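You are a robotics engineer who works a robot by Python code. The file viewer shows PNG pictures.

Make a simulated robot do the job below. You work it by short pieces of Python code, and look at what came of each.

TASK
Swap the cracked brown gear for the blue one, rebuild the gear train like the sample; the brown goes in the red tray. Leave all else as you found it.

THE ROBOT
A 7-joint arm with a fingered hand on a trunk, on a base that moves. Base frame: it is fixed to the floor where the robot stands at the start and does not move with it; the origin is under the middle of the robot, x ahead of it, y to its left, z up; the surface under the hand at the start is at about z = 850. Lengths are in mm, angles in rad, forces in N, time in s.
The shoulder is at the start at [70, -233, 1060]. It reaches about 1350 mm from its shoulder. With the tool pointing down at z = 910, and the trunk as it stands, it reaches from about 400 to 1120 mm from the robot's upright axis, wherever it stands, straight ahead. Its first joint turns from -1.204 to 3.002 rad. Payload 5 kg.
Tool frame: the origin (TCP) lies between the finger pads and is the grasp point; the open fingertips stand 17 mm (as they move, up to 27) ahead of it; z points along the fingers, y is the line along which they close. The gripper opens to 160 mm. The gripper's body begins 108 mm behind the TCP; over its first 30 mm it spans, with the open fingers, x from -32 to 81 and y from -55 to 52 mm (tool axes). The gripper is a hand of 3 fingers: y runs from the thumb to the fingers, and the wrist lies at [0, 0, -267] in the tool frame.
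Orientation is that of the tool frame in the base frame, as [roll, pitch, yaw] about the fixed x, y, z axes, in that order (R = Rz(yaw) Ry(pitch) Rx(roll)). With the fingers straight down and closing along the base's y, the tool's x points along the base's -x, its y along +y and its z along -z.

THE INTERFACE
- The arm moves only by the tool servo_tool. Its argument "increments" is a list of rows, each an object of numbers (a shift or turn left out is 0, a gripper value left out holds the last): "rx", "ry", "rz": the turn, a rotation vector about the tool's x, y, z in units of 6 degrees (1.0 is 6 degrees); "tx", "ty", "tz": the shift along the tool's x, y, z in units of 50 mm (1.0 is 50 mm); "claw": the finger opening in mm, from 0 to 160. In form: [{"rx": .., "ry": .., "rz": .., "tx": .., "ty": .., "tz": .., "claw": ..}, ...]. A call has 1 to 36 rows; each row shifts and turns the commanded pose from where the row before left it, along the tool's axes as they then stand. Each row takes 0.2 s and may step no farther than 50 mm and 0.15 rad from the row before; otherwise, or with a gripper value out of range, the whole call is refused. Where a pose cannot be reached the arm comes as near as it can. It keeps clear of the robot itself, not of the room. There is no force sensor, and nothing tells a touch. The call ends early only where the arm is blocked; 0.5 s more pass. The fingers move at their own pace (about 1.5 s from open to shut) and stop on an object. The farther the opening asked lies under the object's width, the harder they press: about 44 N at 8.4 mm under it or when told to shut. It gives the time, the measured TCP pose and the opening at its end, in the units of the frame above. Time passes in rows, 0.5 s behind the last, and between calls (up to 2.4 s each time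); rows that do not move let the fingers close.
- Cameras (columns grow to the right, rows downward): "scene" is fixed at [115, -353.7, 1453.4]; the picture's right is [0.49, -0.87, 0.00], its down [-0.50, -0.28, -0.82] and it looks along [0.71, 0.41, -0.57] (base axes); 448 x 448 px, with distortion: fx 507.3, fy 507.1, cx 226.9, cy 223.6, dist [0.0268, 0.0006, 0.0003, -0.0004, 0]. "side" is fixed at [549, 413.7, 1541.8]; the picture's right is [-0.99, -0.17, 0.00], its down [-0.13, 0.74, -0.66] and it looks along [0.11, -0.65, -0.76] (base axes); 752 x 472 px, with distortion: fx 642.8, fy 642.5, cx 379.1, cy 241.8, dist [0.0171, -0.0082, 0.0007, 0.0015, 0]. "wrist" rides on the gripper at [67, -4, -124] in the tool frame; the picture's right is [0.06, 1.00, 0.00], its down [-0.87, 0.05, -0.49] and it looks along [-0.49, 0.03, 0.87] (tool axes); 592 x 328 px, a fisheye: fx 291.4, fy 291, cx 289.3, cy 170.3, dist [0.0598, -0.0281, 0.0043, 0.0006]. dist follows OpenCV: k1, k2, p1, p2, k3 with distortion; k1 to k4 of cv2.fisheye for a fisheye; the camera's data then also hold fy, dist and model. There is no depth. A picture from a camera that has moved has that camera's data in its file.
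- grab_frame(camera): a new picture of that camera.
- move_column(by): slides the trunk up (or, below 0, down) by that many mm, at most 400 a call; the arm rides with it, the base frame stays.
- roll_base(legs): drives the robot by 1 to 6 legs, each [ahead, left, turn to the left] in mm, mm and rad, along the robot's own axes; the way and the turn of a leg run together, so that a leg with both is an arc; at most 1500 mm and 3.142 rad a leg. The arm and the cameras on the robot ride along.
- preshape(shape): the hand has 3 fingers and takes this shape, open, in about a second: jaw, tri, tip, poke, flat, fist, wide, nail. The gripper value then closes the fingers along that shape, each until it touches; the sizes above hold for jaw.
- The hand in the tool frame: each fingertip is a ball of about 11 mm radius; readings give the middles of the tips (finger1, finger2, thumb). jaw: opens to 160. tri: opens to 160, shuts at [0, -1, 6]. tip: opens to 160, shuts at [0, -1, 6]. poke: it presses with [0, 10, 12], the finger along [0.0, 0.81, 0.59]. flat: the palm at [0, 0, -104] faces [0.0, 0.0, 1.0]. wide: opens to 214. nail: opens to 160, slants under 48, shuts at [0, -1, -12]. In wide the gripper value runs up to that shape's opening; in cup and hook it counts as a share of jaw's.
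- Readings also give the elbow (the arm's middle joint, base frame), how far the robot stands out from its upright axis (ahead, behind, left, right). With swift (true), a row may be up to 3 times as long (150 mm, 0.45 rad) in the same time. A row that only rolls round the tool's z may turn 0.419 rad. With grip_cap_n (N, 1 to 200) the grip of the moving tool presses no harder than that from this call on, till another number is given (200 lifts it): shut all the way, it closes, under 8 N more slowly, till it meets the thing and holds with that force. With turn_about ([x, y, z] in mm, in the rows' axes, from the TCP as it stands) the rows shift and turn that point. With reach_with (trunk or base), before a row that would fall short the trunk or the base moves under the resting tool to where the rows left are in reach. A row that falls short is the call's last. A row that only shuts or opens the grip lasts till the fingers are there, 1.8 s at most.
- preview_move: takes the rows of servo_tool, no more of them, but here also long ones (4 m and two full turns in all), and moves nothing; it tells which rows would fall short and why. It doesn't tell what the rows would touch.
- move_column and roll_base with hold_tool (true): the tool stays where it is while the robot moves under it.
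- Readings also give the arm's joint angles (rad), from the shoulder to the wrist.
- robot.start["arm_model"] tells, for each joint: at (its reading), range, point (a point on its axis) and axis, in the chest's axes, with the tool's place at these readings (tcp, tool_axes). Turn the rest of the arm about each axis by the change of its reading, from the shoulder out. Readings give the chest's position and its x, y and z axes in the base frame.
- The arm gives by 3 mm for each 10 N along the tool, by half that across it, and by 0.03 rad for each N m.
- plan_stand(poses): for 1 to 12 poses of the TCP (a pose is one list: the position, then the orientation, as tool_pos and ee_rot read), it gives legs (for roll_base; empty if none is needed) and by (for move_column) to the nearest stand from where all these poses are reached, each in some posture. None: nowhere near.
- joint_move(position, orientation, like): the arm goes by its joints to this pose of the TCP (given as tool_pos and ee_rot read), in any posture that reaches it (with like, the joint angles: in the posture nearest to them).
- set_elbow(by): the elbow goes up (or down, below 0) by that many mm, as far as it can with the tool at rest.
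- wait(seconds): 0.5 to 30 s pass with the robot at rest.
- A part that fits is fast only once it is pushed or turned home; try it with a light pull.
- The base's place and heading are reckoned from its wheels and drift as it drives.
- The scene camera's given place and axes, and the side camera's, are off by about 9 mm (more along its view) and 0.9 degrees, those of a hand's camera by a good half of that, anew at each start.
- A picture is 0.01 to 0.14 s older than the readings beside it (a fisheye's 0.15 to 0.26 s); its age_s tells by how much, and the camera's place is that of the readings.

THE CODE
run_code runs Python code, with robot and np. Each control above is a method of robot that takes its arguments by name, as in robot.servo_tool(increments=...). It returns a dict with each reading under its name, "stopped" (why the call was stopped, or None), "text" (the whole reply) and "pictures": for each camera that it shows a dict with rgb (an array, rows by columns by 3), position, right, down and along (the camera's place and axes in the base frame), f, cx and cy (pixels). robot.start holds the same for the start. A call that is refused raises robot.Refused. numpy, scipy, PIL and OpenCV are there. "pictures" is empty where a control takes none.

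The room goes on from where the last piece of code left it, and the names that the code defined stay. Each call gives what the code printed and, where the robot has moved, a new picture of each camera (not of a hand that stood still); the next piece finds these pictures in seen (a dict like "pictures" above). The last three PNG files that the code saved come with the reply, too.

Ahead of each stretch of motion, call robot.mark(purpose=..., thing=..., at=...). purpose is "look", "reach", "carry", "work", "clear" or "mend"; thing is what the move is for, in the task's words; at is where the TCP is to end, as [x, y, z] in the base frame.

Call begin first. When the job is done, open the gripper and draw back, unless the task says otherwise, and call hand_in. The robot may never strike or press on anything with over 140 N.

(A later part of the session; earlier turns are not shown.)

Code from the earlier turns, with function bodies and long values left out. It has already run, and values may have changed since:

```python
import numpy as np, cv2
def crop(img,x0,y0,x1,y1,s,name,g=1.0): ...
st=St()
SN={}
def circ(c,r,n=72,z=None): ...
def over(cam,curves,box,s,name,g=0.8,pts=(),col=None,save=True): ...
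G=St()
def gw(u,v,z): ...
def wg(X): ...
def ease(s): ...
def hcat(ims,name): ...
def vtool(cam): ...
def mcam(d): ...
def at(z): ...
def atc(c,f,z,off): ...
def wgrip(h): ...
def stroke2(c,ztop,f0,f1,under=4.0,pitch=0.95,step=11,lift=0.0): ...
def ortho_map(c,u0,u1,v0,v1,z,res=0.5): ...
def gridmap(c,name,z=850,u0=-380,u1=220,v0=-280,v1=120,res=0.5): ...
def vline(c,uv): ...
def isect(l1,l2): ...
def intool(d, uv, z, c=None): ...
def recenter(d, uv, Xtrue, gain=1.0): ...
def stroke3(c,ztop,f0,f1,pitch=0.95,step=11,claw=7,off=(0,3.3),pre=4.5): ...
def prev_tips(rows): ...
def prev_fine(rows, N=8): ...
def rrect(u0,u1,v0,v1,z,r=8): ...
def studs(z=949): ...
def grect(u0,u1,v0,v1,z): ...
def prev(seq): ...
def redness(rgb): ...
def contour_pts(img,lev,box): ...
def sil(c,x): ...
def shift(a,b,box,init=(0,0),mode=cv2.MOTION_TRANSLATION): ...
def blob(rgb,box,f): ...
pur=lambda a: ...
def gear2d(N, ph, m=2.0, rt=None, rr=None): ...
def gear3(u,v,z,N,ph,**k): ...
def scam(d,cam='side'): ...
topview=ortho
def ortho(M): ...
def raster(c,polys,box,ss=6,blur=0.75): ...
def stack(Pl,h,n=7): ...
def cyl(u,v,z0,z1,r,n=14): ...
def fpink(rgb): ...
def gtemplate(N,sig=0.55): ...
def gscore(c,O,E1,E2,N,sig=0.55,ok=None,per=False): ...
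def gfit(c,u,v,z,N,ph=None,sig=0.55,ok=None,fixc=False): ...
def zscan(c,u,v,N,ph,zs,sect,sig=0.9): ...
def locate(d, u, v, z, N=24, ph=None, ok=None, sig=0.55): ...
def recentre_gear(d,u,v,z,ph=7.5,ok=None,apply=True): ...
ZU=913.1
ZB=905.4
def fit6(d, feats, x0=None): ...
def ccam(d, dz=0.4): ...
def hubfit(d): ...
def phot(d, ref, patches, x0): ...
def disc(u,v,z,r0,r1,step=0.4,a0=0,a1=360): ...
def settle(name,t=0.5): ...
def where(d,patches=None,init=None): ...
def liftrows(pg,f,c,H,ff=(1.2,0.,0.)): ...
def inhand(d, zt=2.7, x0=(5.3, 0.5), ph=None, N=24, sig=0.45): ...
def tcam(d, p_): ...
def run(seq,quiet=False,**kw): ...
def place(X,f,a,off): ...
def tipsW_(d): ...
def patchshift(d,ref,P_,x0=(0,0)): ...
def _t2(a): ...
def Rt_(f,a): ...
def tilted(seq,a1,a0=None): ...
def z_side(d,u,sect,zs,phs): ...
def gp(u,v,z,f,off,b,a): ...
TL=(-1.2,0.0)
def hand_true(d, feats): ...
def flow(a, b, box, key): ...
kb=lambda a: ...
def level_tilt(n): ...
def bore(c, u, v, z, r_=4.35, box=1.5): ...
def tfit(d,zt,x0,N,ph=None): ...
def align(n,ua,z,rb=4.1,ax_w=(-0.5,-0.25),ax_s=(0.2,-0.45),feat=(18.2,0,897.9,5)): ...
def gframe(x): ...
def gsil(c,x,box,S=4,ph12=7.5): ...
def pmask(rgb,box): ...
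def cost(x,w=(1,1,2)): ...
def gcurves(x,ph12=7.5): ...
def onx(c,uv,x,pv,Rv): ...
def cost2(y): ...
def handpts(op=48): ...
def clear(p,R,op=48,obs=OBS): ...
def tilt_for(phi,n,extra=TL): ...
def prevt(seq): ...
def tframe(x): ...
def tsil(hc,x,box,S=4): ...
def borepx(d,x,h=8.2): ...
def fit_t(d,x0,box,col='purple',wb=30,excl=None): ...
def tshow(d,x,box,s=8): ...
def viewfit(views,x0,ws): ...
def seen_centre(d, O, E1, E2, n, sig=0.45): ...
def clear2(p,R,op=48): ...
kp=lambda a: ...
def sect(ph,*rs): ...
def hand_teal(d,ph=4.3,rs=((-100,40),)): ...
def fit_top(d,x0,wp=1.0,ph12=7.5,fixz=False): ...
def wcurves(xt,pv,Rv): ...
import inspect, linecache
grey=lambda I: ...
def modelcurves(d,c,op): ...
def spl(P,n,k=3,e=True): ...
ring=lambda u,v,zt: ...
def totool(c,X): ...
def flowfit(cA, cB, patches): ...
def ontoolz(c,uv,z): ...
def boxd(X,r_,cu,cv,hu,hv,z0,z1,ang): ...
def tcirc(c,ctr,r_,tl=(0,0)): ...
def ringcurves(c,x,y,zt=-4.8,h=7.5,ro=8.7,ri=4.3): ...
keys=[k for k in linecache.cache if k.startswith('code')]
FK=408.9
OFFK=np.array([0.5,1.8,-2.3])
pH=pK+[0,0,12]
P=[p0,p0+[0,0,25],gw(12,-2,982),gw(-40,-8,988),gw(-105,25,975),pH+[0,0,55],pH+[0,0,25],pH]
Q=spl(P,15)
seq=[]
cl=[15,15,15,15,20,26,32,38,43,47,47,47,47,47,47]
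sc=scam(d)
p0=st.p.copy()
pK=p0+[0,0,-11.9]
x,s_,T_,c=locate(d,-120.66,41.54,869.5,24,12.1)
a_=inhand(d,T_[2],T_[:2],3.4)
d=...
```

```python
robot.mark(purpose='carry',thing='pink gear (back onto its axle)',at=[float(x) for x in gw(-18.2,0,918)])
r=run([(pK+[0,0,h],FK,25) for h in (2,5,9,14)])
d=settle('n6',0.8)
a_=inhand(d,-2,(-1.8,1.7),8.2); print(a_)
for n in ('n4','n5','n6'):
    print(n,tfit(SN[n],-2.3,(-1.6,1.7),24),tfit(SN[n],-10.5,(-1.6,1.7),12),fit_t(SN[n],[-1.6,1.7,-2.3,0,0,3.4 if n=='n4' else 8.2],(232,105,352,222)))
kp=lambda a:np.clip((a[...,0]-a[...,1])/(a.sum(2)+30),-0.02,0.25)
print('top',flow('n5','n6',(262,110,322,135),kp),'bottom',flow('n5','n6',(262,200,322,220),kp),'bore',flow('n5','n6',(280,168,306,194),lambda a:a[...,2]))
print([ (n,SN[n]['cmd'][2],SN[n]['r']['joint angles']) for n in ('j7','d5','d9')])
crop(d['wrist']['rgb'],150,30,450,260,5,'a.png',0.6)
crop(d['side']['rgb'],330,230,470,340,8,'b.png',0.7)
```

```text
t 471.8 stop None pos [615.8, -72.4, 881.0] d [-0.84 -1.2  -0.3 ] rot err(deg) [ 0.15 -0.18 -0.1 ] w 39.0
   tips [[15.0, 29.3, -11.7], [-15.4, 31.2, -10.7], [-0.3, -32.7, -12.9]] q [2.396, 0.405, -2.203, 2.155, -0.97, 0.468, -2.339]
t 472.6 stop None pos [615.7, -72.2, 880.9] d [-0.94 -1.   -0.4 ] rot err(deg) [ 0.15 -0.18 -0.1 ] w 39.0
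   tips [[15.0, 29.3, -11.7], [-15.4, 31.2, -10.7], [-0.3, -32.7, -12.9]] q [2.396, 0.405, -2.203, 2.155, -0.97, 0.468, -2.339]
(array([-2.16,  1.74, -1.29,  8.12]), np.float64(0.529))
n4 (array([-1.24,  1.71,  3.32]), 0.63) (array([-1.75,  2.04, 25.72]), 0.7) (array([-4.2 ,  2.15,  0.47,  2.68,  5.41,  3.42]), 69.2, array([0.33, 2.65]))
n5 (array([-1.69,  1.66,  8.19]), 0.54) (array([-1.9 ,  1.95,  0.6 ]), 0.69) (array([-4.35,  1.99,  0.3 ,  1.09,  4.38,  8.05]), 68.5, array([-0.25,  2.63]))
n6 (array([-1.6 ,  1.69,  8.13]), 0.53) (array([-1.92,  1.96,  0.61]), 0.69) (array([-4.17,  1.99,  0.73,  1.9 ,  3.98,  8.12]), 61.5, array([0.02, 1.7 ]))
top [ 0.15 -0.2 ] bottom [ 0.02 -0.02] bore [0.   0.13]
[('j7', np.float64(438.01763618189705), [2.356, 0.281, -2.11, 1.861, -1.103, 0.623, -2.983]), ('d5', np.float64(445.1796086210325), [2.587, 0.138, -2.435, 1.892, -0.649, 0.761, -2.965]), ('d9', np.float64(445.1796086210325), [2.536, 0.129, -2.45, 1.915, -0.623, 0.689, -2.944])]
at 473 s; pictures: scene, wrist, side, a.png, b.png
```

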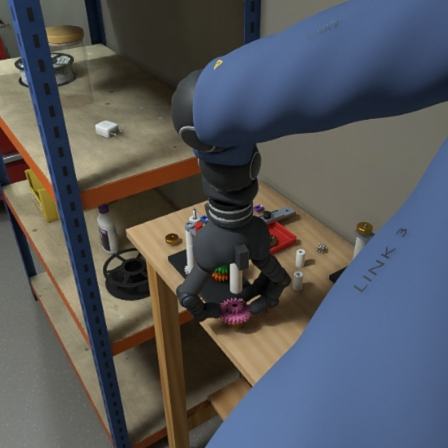

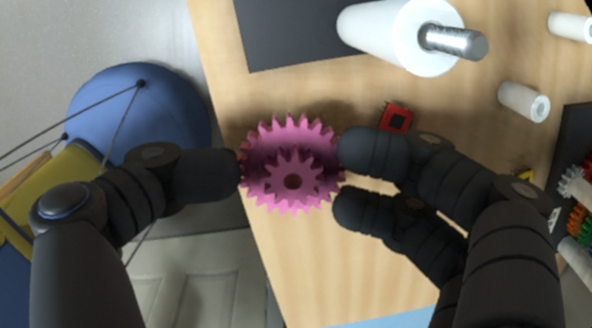

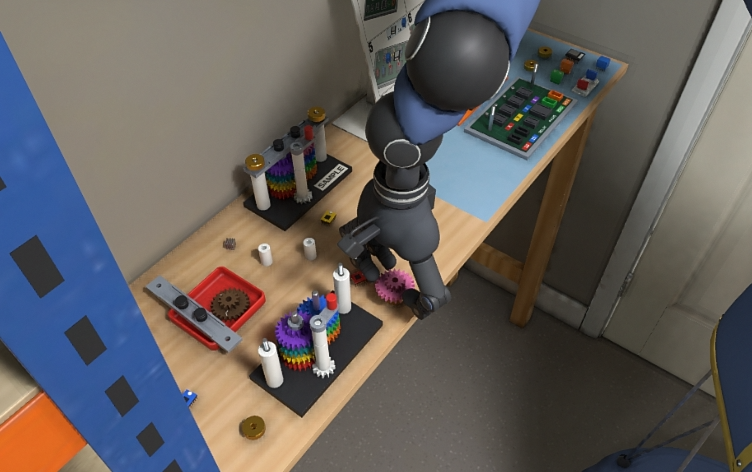

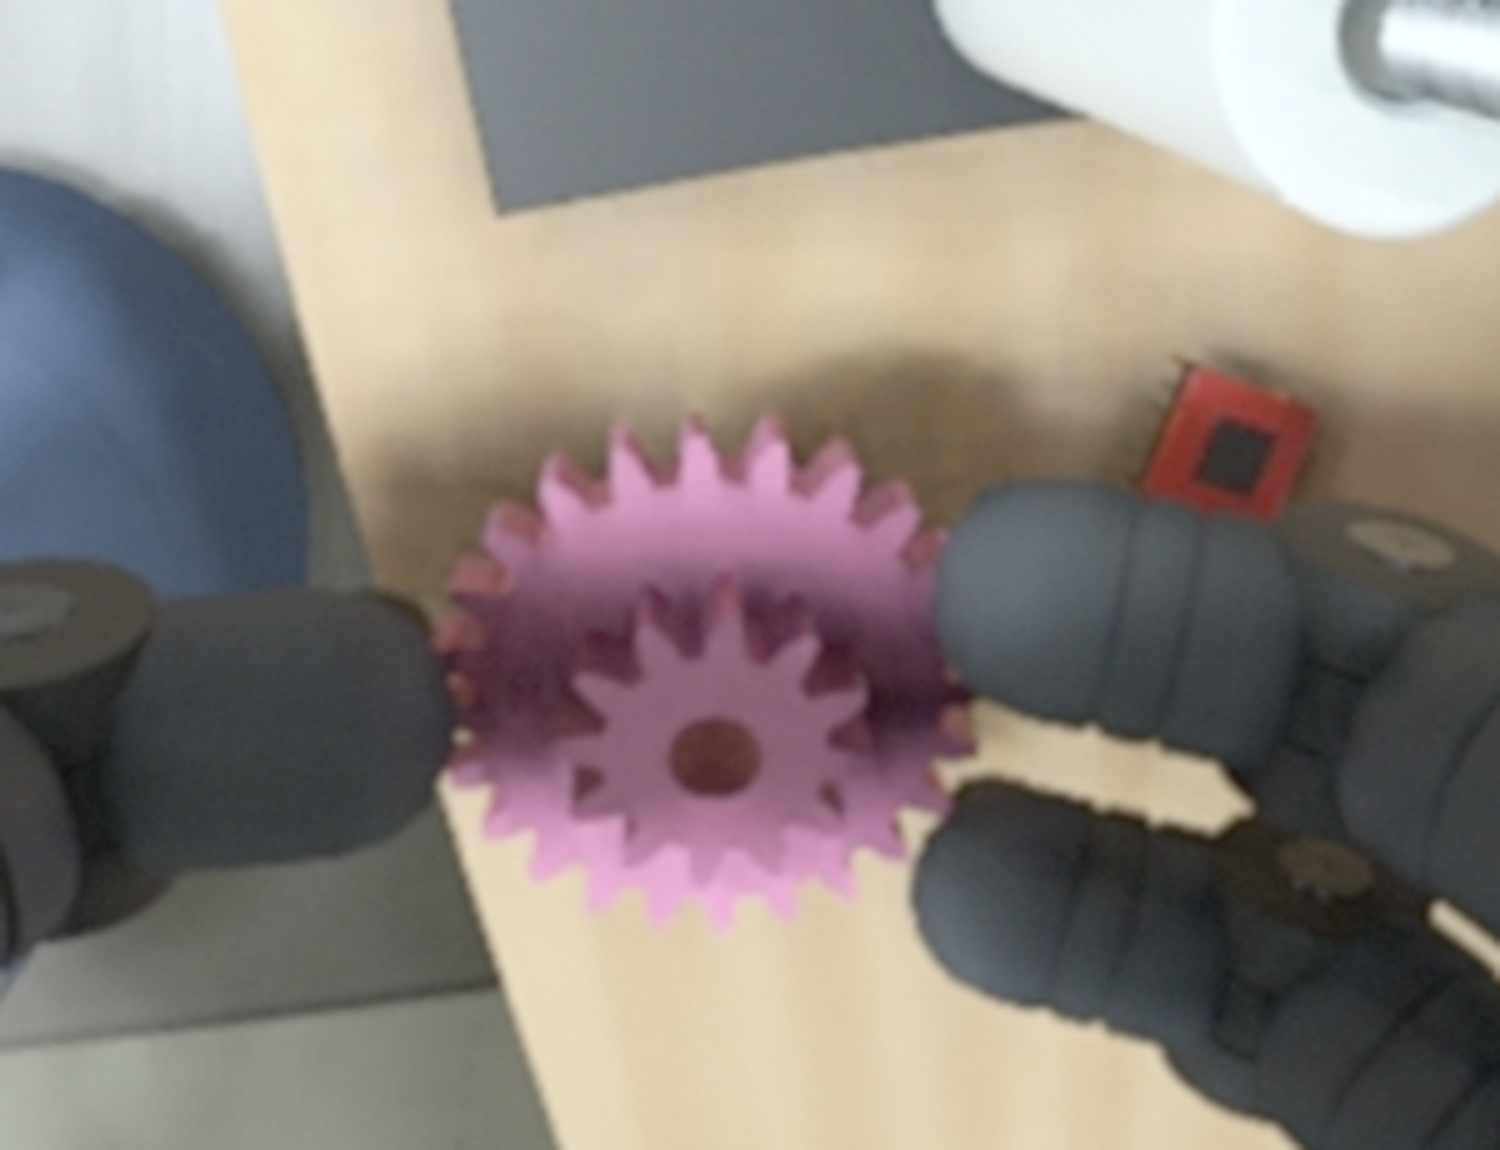

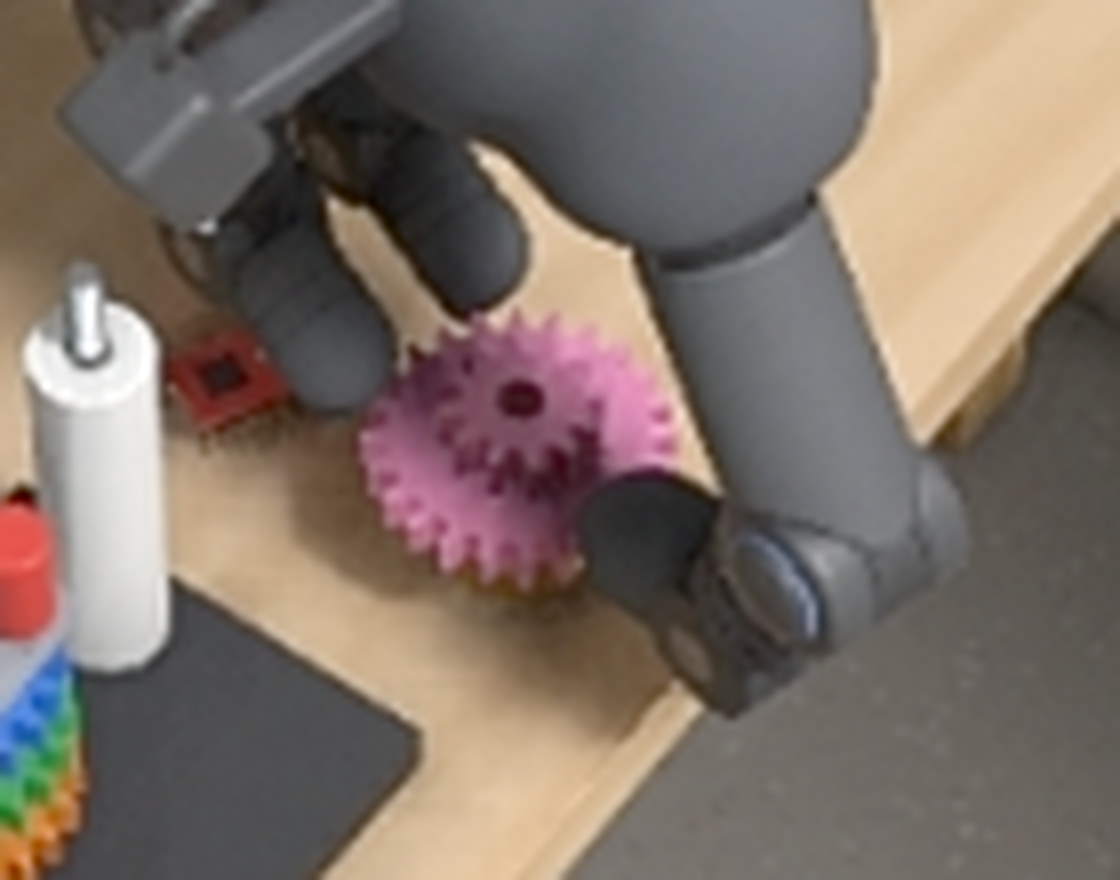

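```python
OFFK=np.array([-1.6,1.7,-2.3]); F2=442.6
b0=place(gw(-120.66,41.54,869.5+14),FK,TL,OFFK)-st.p; b1=np.array([-1.5,-0.3,0.6]); print(b0)
P=[(-120.66,41.54,883.5),(-120.66,41.54,915),(-118,36,962),(-85,8,972),(-35,-5,970),(-18.2,-0.5,966),(-18.2,-0.4,955)]
Q=spl(P,14); seq=[]
for i,q in enumerate(Q):
    k=ease((i)/9); f=FK+(F2-FK)*k; seq.append((gp(q[0],q[1],q[2],f,OFFK,b0+(b1-b0)*k,TL),f,25))
for q,row in zip(Q,seq):
    o=clear2(row[0]+b1,Rt_(row[1],TL),40); o.pop('_i'); k=sorted(o,key=o.get)[:2]
    print(np.round(q,1),round(row[1]),[(a,float(round(o[a],1))) for a in k],'gear-stud',round(np.hypot(q[0]+65.8,q[1])-26.2-3,1),round(q[2]-7-949,1),'gear-knob',round(np.hypot(q[0]+8.3,q[1]-35.3)-32.2,1))
print(prevt(seq+[(seq[-1][0]-[0,0,35],F2,25)]))
print(robot.start['arm_model'])
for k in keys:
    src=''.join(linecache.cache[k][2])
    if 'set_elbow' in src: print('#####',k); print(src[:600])
```

```text
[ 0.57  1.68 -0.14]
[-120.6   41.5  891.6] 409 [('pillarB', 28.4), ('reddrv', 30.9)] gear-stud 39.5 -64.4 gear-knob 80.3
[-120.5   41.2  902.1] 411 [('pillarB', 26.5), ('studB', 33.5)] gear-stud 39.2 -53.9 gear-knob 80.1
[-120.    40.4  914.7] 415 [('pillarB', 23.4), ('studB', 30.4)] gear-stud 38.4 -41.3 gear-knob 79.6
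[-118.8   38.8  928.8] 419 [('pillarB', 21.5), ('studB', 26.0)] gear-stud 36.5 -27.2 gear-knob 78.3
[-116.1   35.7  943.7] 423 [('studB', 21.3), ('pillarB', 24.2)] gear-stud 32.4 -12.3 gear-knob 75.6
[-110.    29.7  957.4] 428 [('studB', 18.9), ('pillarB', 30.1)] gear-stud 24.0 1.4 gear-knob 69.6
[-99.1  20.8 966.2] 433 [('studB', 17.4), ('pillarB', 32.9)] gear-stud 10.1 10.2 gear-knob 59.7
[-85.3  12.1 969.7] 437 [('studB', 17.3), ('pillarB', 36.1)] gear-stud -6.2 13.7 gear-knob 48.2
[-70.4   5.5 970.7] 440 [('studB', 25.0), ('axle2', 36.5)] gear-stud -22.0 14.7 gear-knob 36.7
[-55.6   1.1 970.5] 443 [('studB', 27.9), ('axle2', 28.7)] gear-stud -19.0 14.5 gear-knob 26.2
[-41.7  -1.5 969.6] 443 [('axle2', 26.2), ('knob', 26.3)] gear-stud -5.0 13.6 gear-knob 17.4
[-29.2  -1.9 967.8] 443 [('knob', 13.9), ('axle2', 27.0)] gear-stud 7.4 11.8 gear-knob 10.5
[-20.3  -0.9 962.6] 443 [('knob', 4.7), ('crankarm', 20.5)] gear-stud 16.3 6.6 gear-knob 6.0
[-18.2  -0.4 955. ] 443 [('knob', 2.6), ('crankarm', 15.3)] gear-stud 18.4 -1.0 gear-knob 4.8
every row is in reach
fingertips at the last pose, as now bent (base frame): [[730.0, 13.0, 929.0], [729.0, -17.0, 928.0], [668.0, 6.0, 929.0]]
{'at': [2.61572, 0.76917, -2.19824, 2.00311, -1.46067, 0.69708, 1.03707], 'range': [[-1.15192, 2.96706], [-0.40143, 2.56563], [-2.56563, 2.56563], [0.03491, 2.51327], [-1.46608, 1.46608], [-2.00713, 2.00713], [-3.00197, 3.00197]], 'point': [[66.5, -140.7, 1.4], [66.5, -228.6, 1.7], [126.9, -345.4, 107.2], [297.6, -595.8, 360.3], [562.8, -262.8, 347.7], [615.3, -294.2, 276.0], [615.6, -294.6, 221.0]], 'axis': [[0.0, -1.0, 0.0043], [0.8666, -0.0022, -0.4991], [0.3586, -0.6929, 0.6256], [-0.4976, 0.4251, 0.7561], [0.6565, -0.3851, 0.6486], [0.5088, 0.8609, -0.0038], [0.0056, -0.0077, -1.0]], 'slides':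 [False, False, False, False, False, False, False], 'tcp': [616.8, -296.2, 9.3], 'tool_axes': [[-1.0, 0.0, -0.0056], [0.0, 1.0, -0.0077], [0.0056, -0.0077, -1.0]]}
at 473 s; pictures: scene, wrist, side
```

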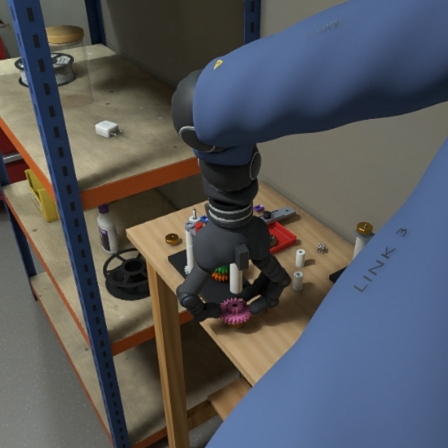

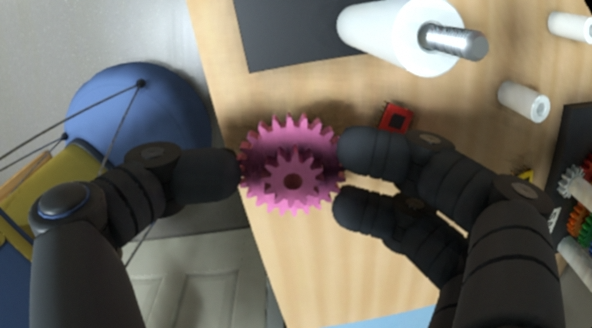

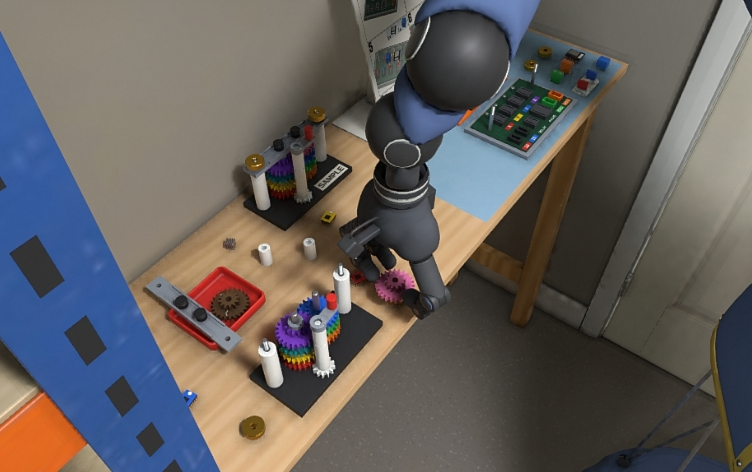

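```python
print('blue had',clear2(vtool(mcam(SN['j7']))[0],SN['j7']['cmd'][1],40)['knob'])
r=run(seq)
d=settle('n7',0.7)
print('top',flow('n6','n7',(262,110,322,135),kp),'bottom',flow('n6','n7',(262,200,322,220),kp),'bore',flow('n6','n7',(280,168,306,194),lambda a:a[...,2]))
print(tfit(d,-2.3,(-1.6,1.7),24,8.1),tfit(d,-10.5,(-1.9,1.95),12,0.6))
print(locate(d,18.2,0,ZU,24,0)[:3],locate(d,-18.2,0,955,24,11.2)[:3],locate(d,18.2,0,ZU+8.2,12,22.6)[:3])
a,b,c=align('n7',-18.2,963.2,feat=(18.2,0,ZU,0))
crop(d['wrist']['rgb'],150,10,450,260,5,'a.png',0.6)
crop(d['side']['rgb'],250,240,400,380,7,'b.png',0.7)
```

```text
blue had 1.9799878281359398
t 475.9 stop None pos [700.1, 2.9, 951.5] d [-1.04  0.1  -0.6 ] rot err(deg) [-0.1  -0.31 -0.04] w 39.0
   tips [[15.0, 29.3, -11.7], [-15.4, 31.2, -10.7], [-0.3, -32.7, -12.9]] q [2.473, 0.22, -2.274, 1.888, -0.874, 0.667, -2.981]
t 476.6 stop None pos [700.2, 2.8, 951.7] d [-0.94  0.   -0.4 ] rot err(deg) [ 0.02 -0.33 -0.04] w 39.0
   tips [[15.0, 29.3, -11.7], [-15.4, 31.2, -10.7], [-0.3, -32.7, -12.9]] q [2.473, 0.22, -2.274, 1.888, -0.873, 0.667, -2.981]
top [0.02 1.24] bottom [ 0.26 -0.61] bore [-0.5   0.29]
(array([-1.53,  1.61,  8.02]), 0.55) (array([-1.96,  1.93,  0.18]), 0.9)
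(array([18.73,  1.17, -0.16]), np.float64(0.558), array([32.41, 11.58, 38.71])) (array([-16.47,   0.67,  11.13]), np.float64(0.521), array([-0.84,  1.53, -3.58])) (array([18.24,  1.62, 19.75]), np.float64(0.258), array([32.12, 11.23, 30.5 ]))
n7 hand [700.34   2.79 951.39] [-0.8  -0.   -0.71] z 963.2 wrist [ 1.41 -0.59] side [1.11 0.44]
at 477 s; pictures: scene, wrist, side, a.png, b.png
```

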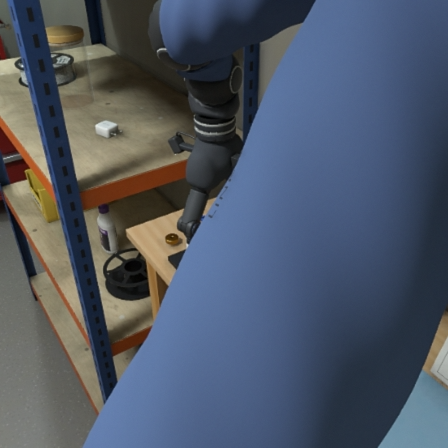

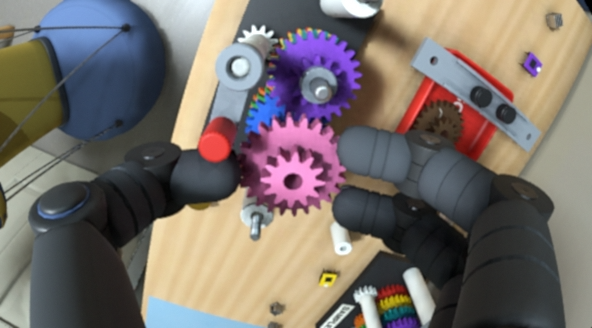

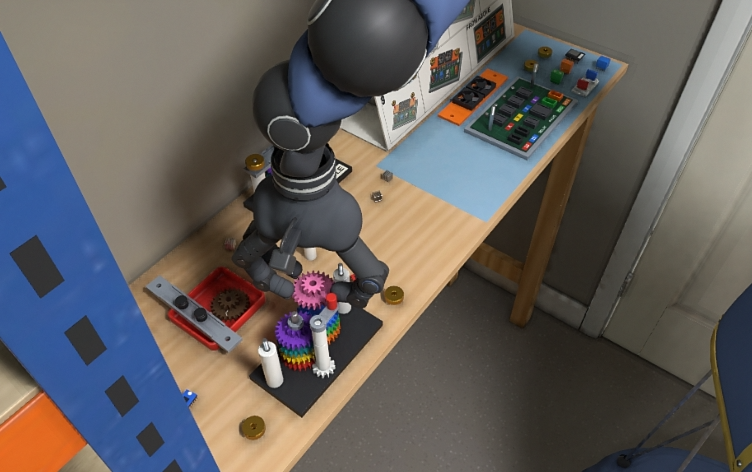

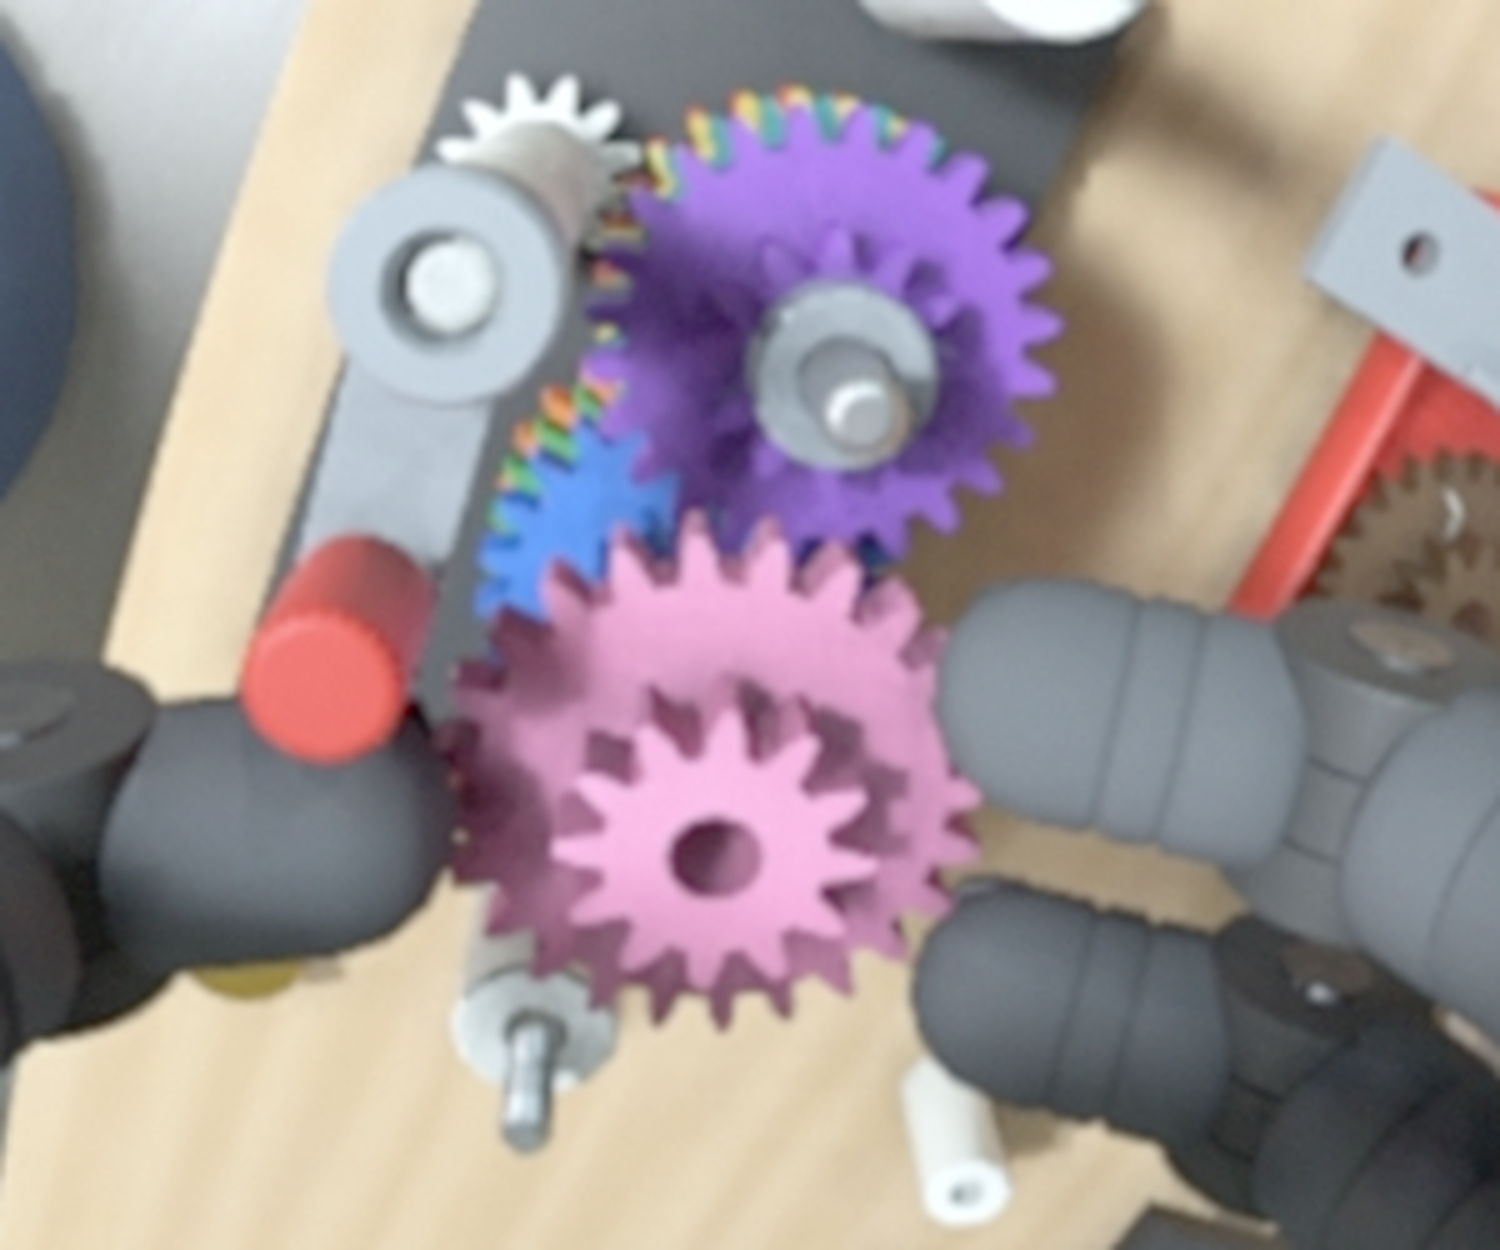

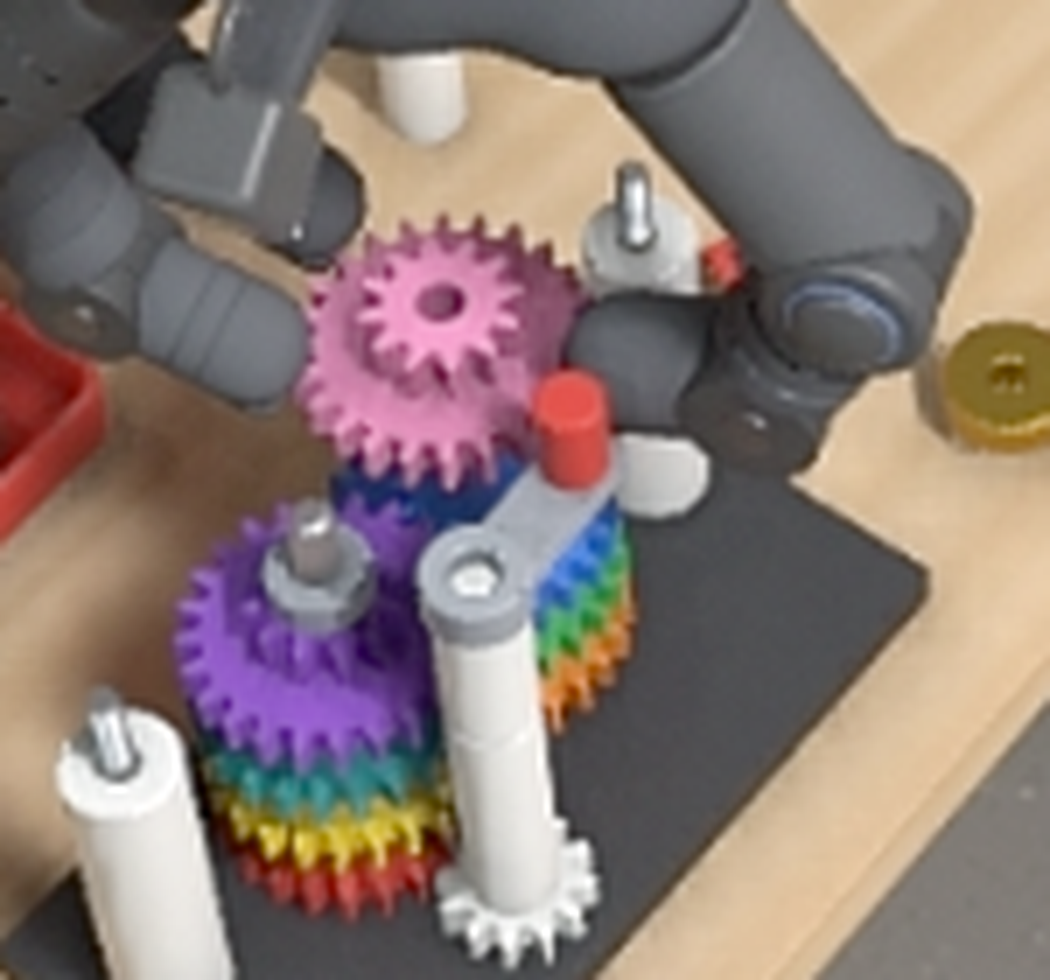

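```python
for z in (961.2,962.2,963.2): a,b,c=align('n7',-18.2,z,feat=(18.2,0,ZU,0))
print('tip1 wrist',bore(c,18.2,0,943,2.2,1.5))
hcat([topview(c,18.2,0,12,943,0.04,0.8,curves=[circ(gw(18.2,0,943),2.2),circ(gw(18.2,0,941),4),circ(gw(18.2,0,929),8.7)]),topview(c,-18.2,0,12,962.2,0.04,1.0,curves=[circ(gw(-18.2,0,962.2),4.1)]),topview(scam(d),-18.2,0,12,962.2,0.04,1.0,curves=[circ(gw(-18.2,0,962.2),4.1)])],'a.png')
for z in (959.3,960.3): align('j7',-18.2,z)
for z in (947.3,948.3): align('j8',-18.2,z)
```

```text
n7 hand [700.34   2.79 951.39] [-0.8  -0.   -0.71] z 961.2 wrist [ 0.32 -1.16] side [ 0.06 -0.66]
n7 hand [700.34   2.79 951.39] [-0.8  -0.   -0.71] z 962.2 wrist [ 0.87 -0.87] side [ 0.58 -0.11]
n7 hand [700.34   2.79 951.39] [-0.8  -0.   -0.71] z 963.2 wrist [ 1.41 -0.59] side [1.11 0.44]
tip1 wrist (array([16.77, -0.91]), np.float64(1.8))
j7 hand [699.32   0.12 950.27] [-0.42 -0.67  0.87] z 959.3 wrist [-0.09 -1.23] side [-0.07 -0.56]
j7 hand [699.32   0.12 950.27] [-0.42 -0.67  0.87] z 960.3 wrist [ 0.48 -1.01] side [ 0.45 -0.02]
j8 hand [698.19   0.46 938.74] [-1.25 -0.34  1.34] z 947.3 wrist [-0.62 -0.24] side [-0.15  0.63]
j8 hand [698.19   0.46 938.74] [-1.25 -0.34  1.34] z 948.3 wrist [-0.05 -0.02] side [0.37 1.16]
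at 477 s; pictures: a.png
```

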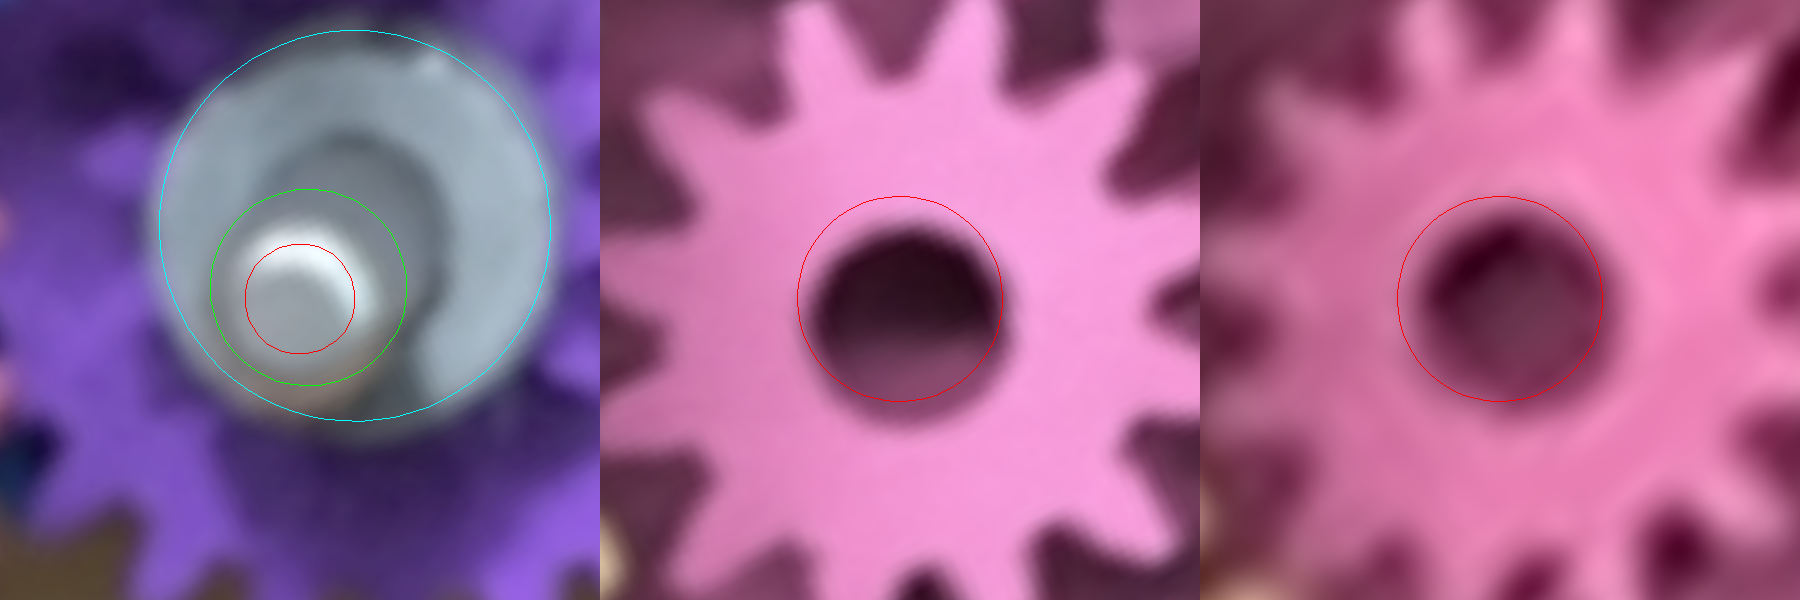

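```python
p0=st.p.copy(); dv=-0.6*G.u+0.8*G.v
r=run([(p0+dv*k+[0,0,-z],F2,25) for k,z in ((0.7,0.8),(1,1.8),(1,2.8),(1,4),(1,5.5),(1,7.5),(1,10),(1,13))])
d=settle('n8',0.6)
print(tfit(d,-2.3,(-1.6,1.7),24,8.1),tfit(d,-10.5,(-1.9,1.95),12,0.6))
a,b,c=align('n8',-18.2,st.p[2]+10.3,feat=(18.2,0,ZU,0))
print(locate(d,18.2,0,ZU,24,0)[:2],locate(d,-18.2,0,st.p[2]+2.2,24,11.2)[:2])
crop(d['wrist']['rgb'],150,10,450,260,5,'a.png',0.6)
```

```text
t 478.4 stop None pos [698.8, 2.0, 939.8] d [-1.34 -0.6   0.7 ] rot err(deg) [ 0.02 -0.33 -0.04] w 38.8
   tips [[15.2, 27.8, -13.6], [-14.9, 31.2, -12.0], [0.0, -32.9, -12.0]] q [2.459, 0.22, -2.276, 1.897, -0.867, 0.646, -2.976]
t 479.0 stop None pos [698.7, 2.0, 939.8] d [-1.44 -0.6   0.7 ] rot err(deg) [ 0.02 -0.33 -0.04] w 38.8
   tips [[15.2, 27.8, -13.6], [-14.9, 31.2, -12.0], [0.0, -32.9, -12.0]] q [2.459, 0.22, -2.276, 1.897, -0.867, 0.646, -2.976]
(array([-1.41,  1.01,  8.47]), 0.53) (array([-2.11,  1.01,  0.8 ]), 0.87)
n8 hand [699.92   2.65 939.34] [-0.22  0.05  0.24] z 949.3999999999999 wrist [-0.35  0.06] side [-0.65  0.5 ]
(array([18.21, -0.37, -0.39]), np.float64(0.539)) (array([-18.28,  -0.42,  10.6 ]), np.float64(0.516))
at 479 s; pictures: scene, wrist, side, a.png
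```

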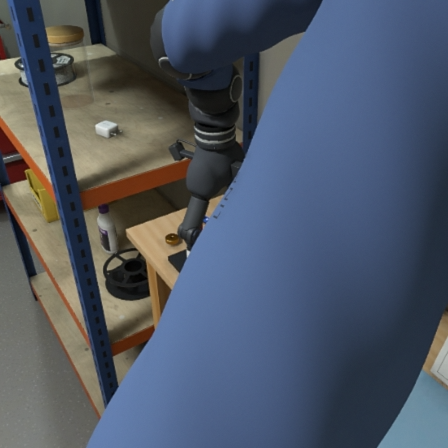

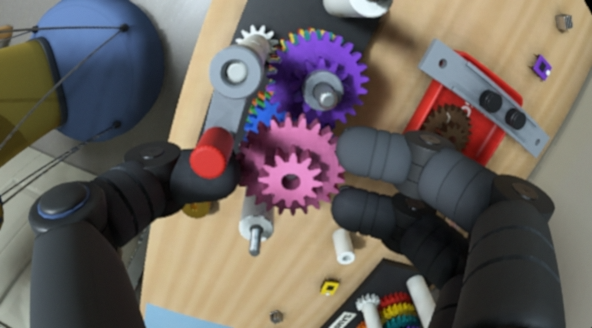

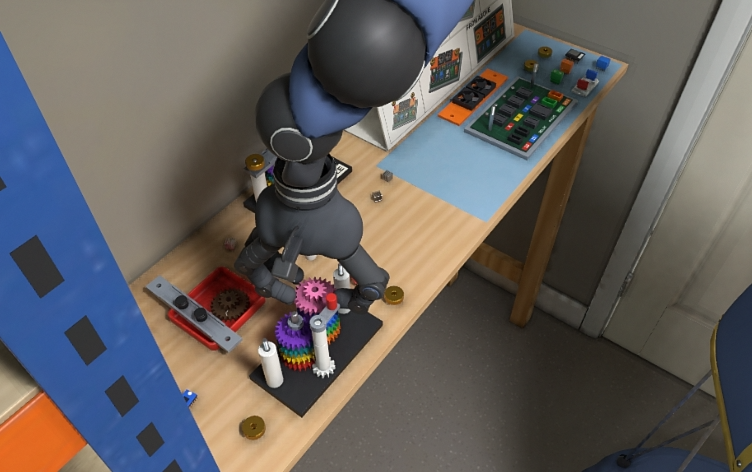

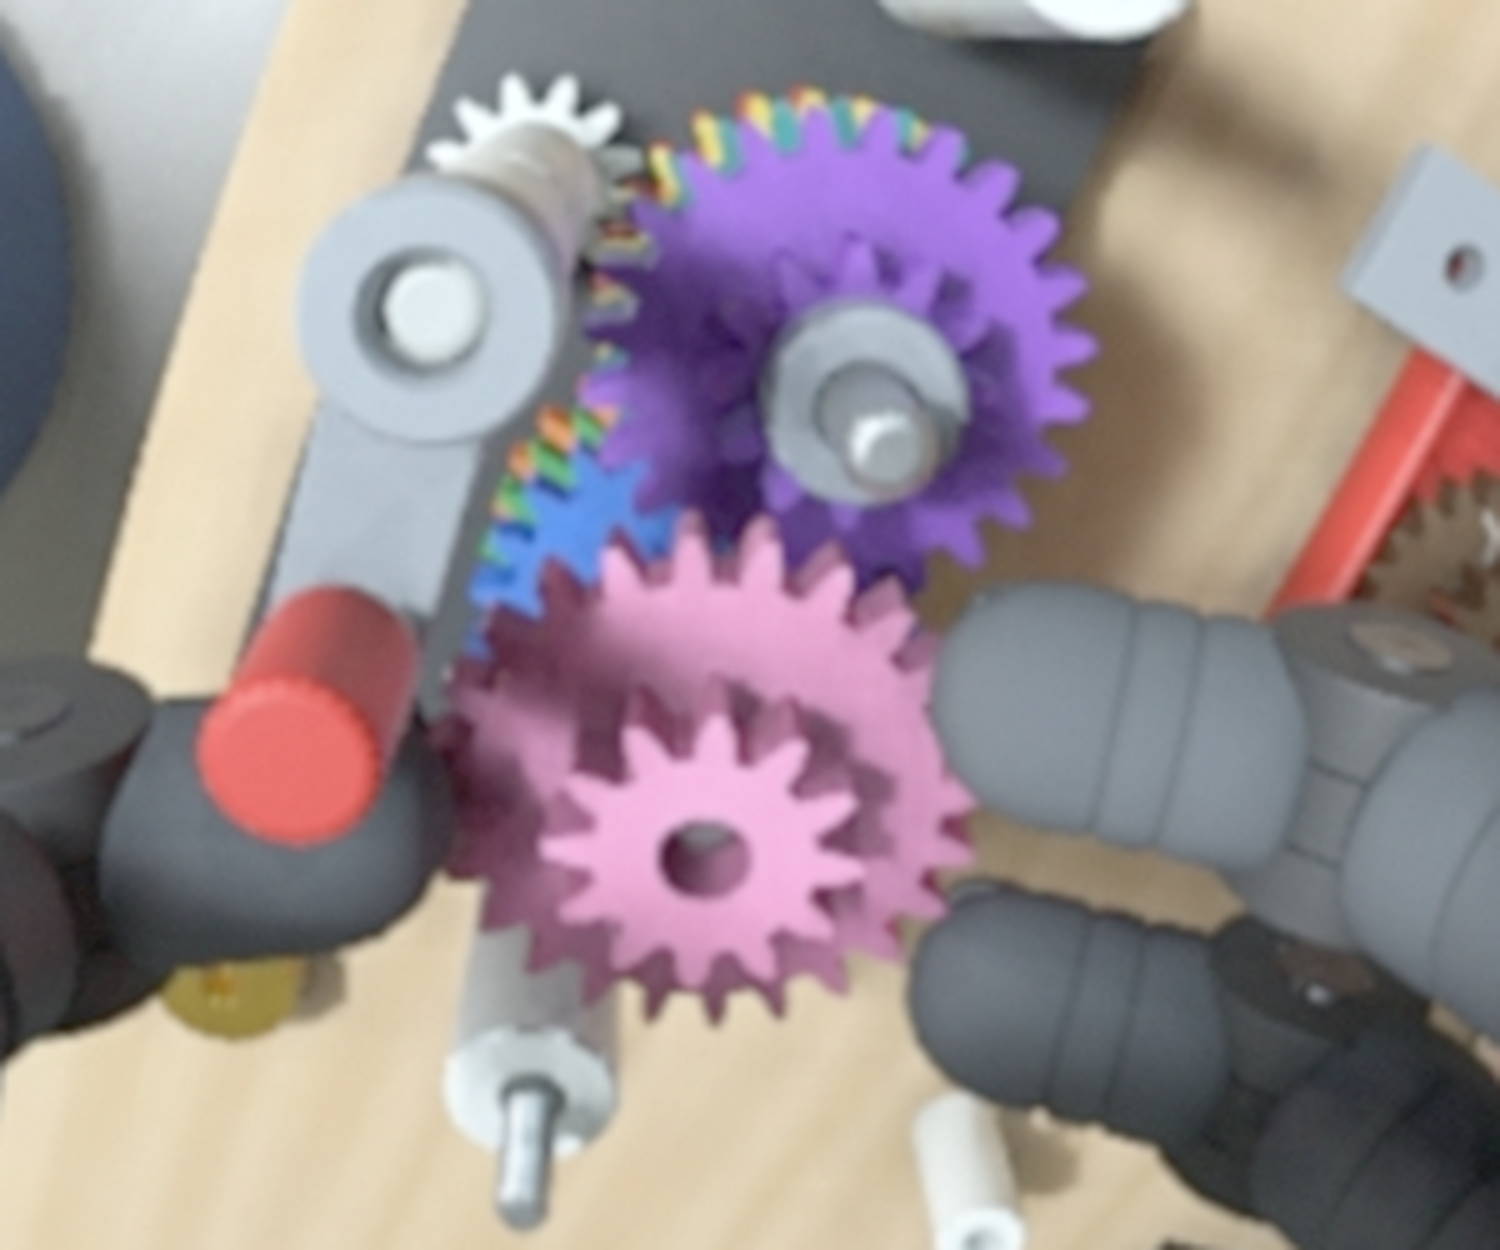

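```python
p0=st.p.copy(); dv=-0.5*st.R[:,1]; dv[2]=0
r=run([(p0+dv*min(1,z/5)+[0,0,-z],F2+0.3*min(1,z/5),25) for z in (3,7,10.5,13,15,16.5)])
d=settle('n9',0.6)
print(tfit(d,-2.3,(-1.6,1.7),24,8.1),tfit(d,-10.5,(-1.9,1.95),12,0.6),inhand(d,-2.3,(-1.6,1.4),8.3),inhand(SN['n8'],-2.3,(-1.6,1.4),8.3))
print(locate(d,18.2,0,ZU,24,0)[:2],locate(d,-18.2,0,st.p[2]+2.4,24,11.2)[:2],hand_true(d,[(18.2,0,ZU,0)])-st.p)
crop(d['wrist']['rgb'],150,10,450,260,5,'a.png',0.6)
```

```text
t 480.6 stop None pos [698.2, 1.2, 921.8] d [-1.44 -1.5  -0.8 ] rot err(deg) [ 0.08 -0.28  0.19] w 39.5
   tips [[15.2, 29.4, -12.8], [-14.6, 32.1, -11.6], [0.0, -31.3, -13.5]] q [2.438, 0.22, -2.279, 1.908, -0.859, 0.62, -2.976]
t 481.2 stop None pos [698.2, 1.2, 921.7] d [-1.44 -1.5  -0.9 ] rot err(deg) [ 0.08 -0.28  0.19] w 39.5
   tips [[15.2, 29.4, -12.8], [-14.6, 32.1, -11.6], [0.0, -31.3, -13.5]] q [2.438, 0.22, -2.279, 1.908, -0.859, 0.62, -2.974]
(array([-1.6 ,  1.62,  7.98]), 0.53) (array([-2.01,  1.88,  0.18]), 0.6) (array([-2.85,  1.81, -0.12,  8.02]), np.float64(0.56)) (array([-3.1 ,  1.23,  0.57,  8.48]), np.float64(0.563))
(array([18.06,  0.44,  0.02]), np.float64(0.434)) (array([-18.44,   0.54,  11.66]), np.float64(0.535)) [-0.5   0.15  0.27]
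at 481 s; pictures: scene, wrist, side, a.png
```

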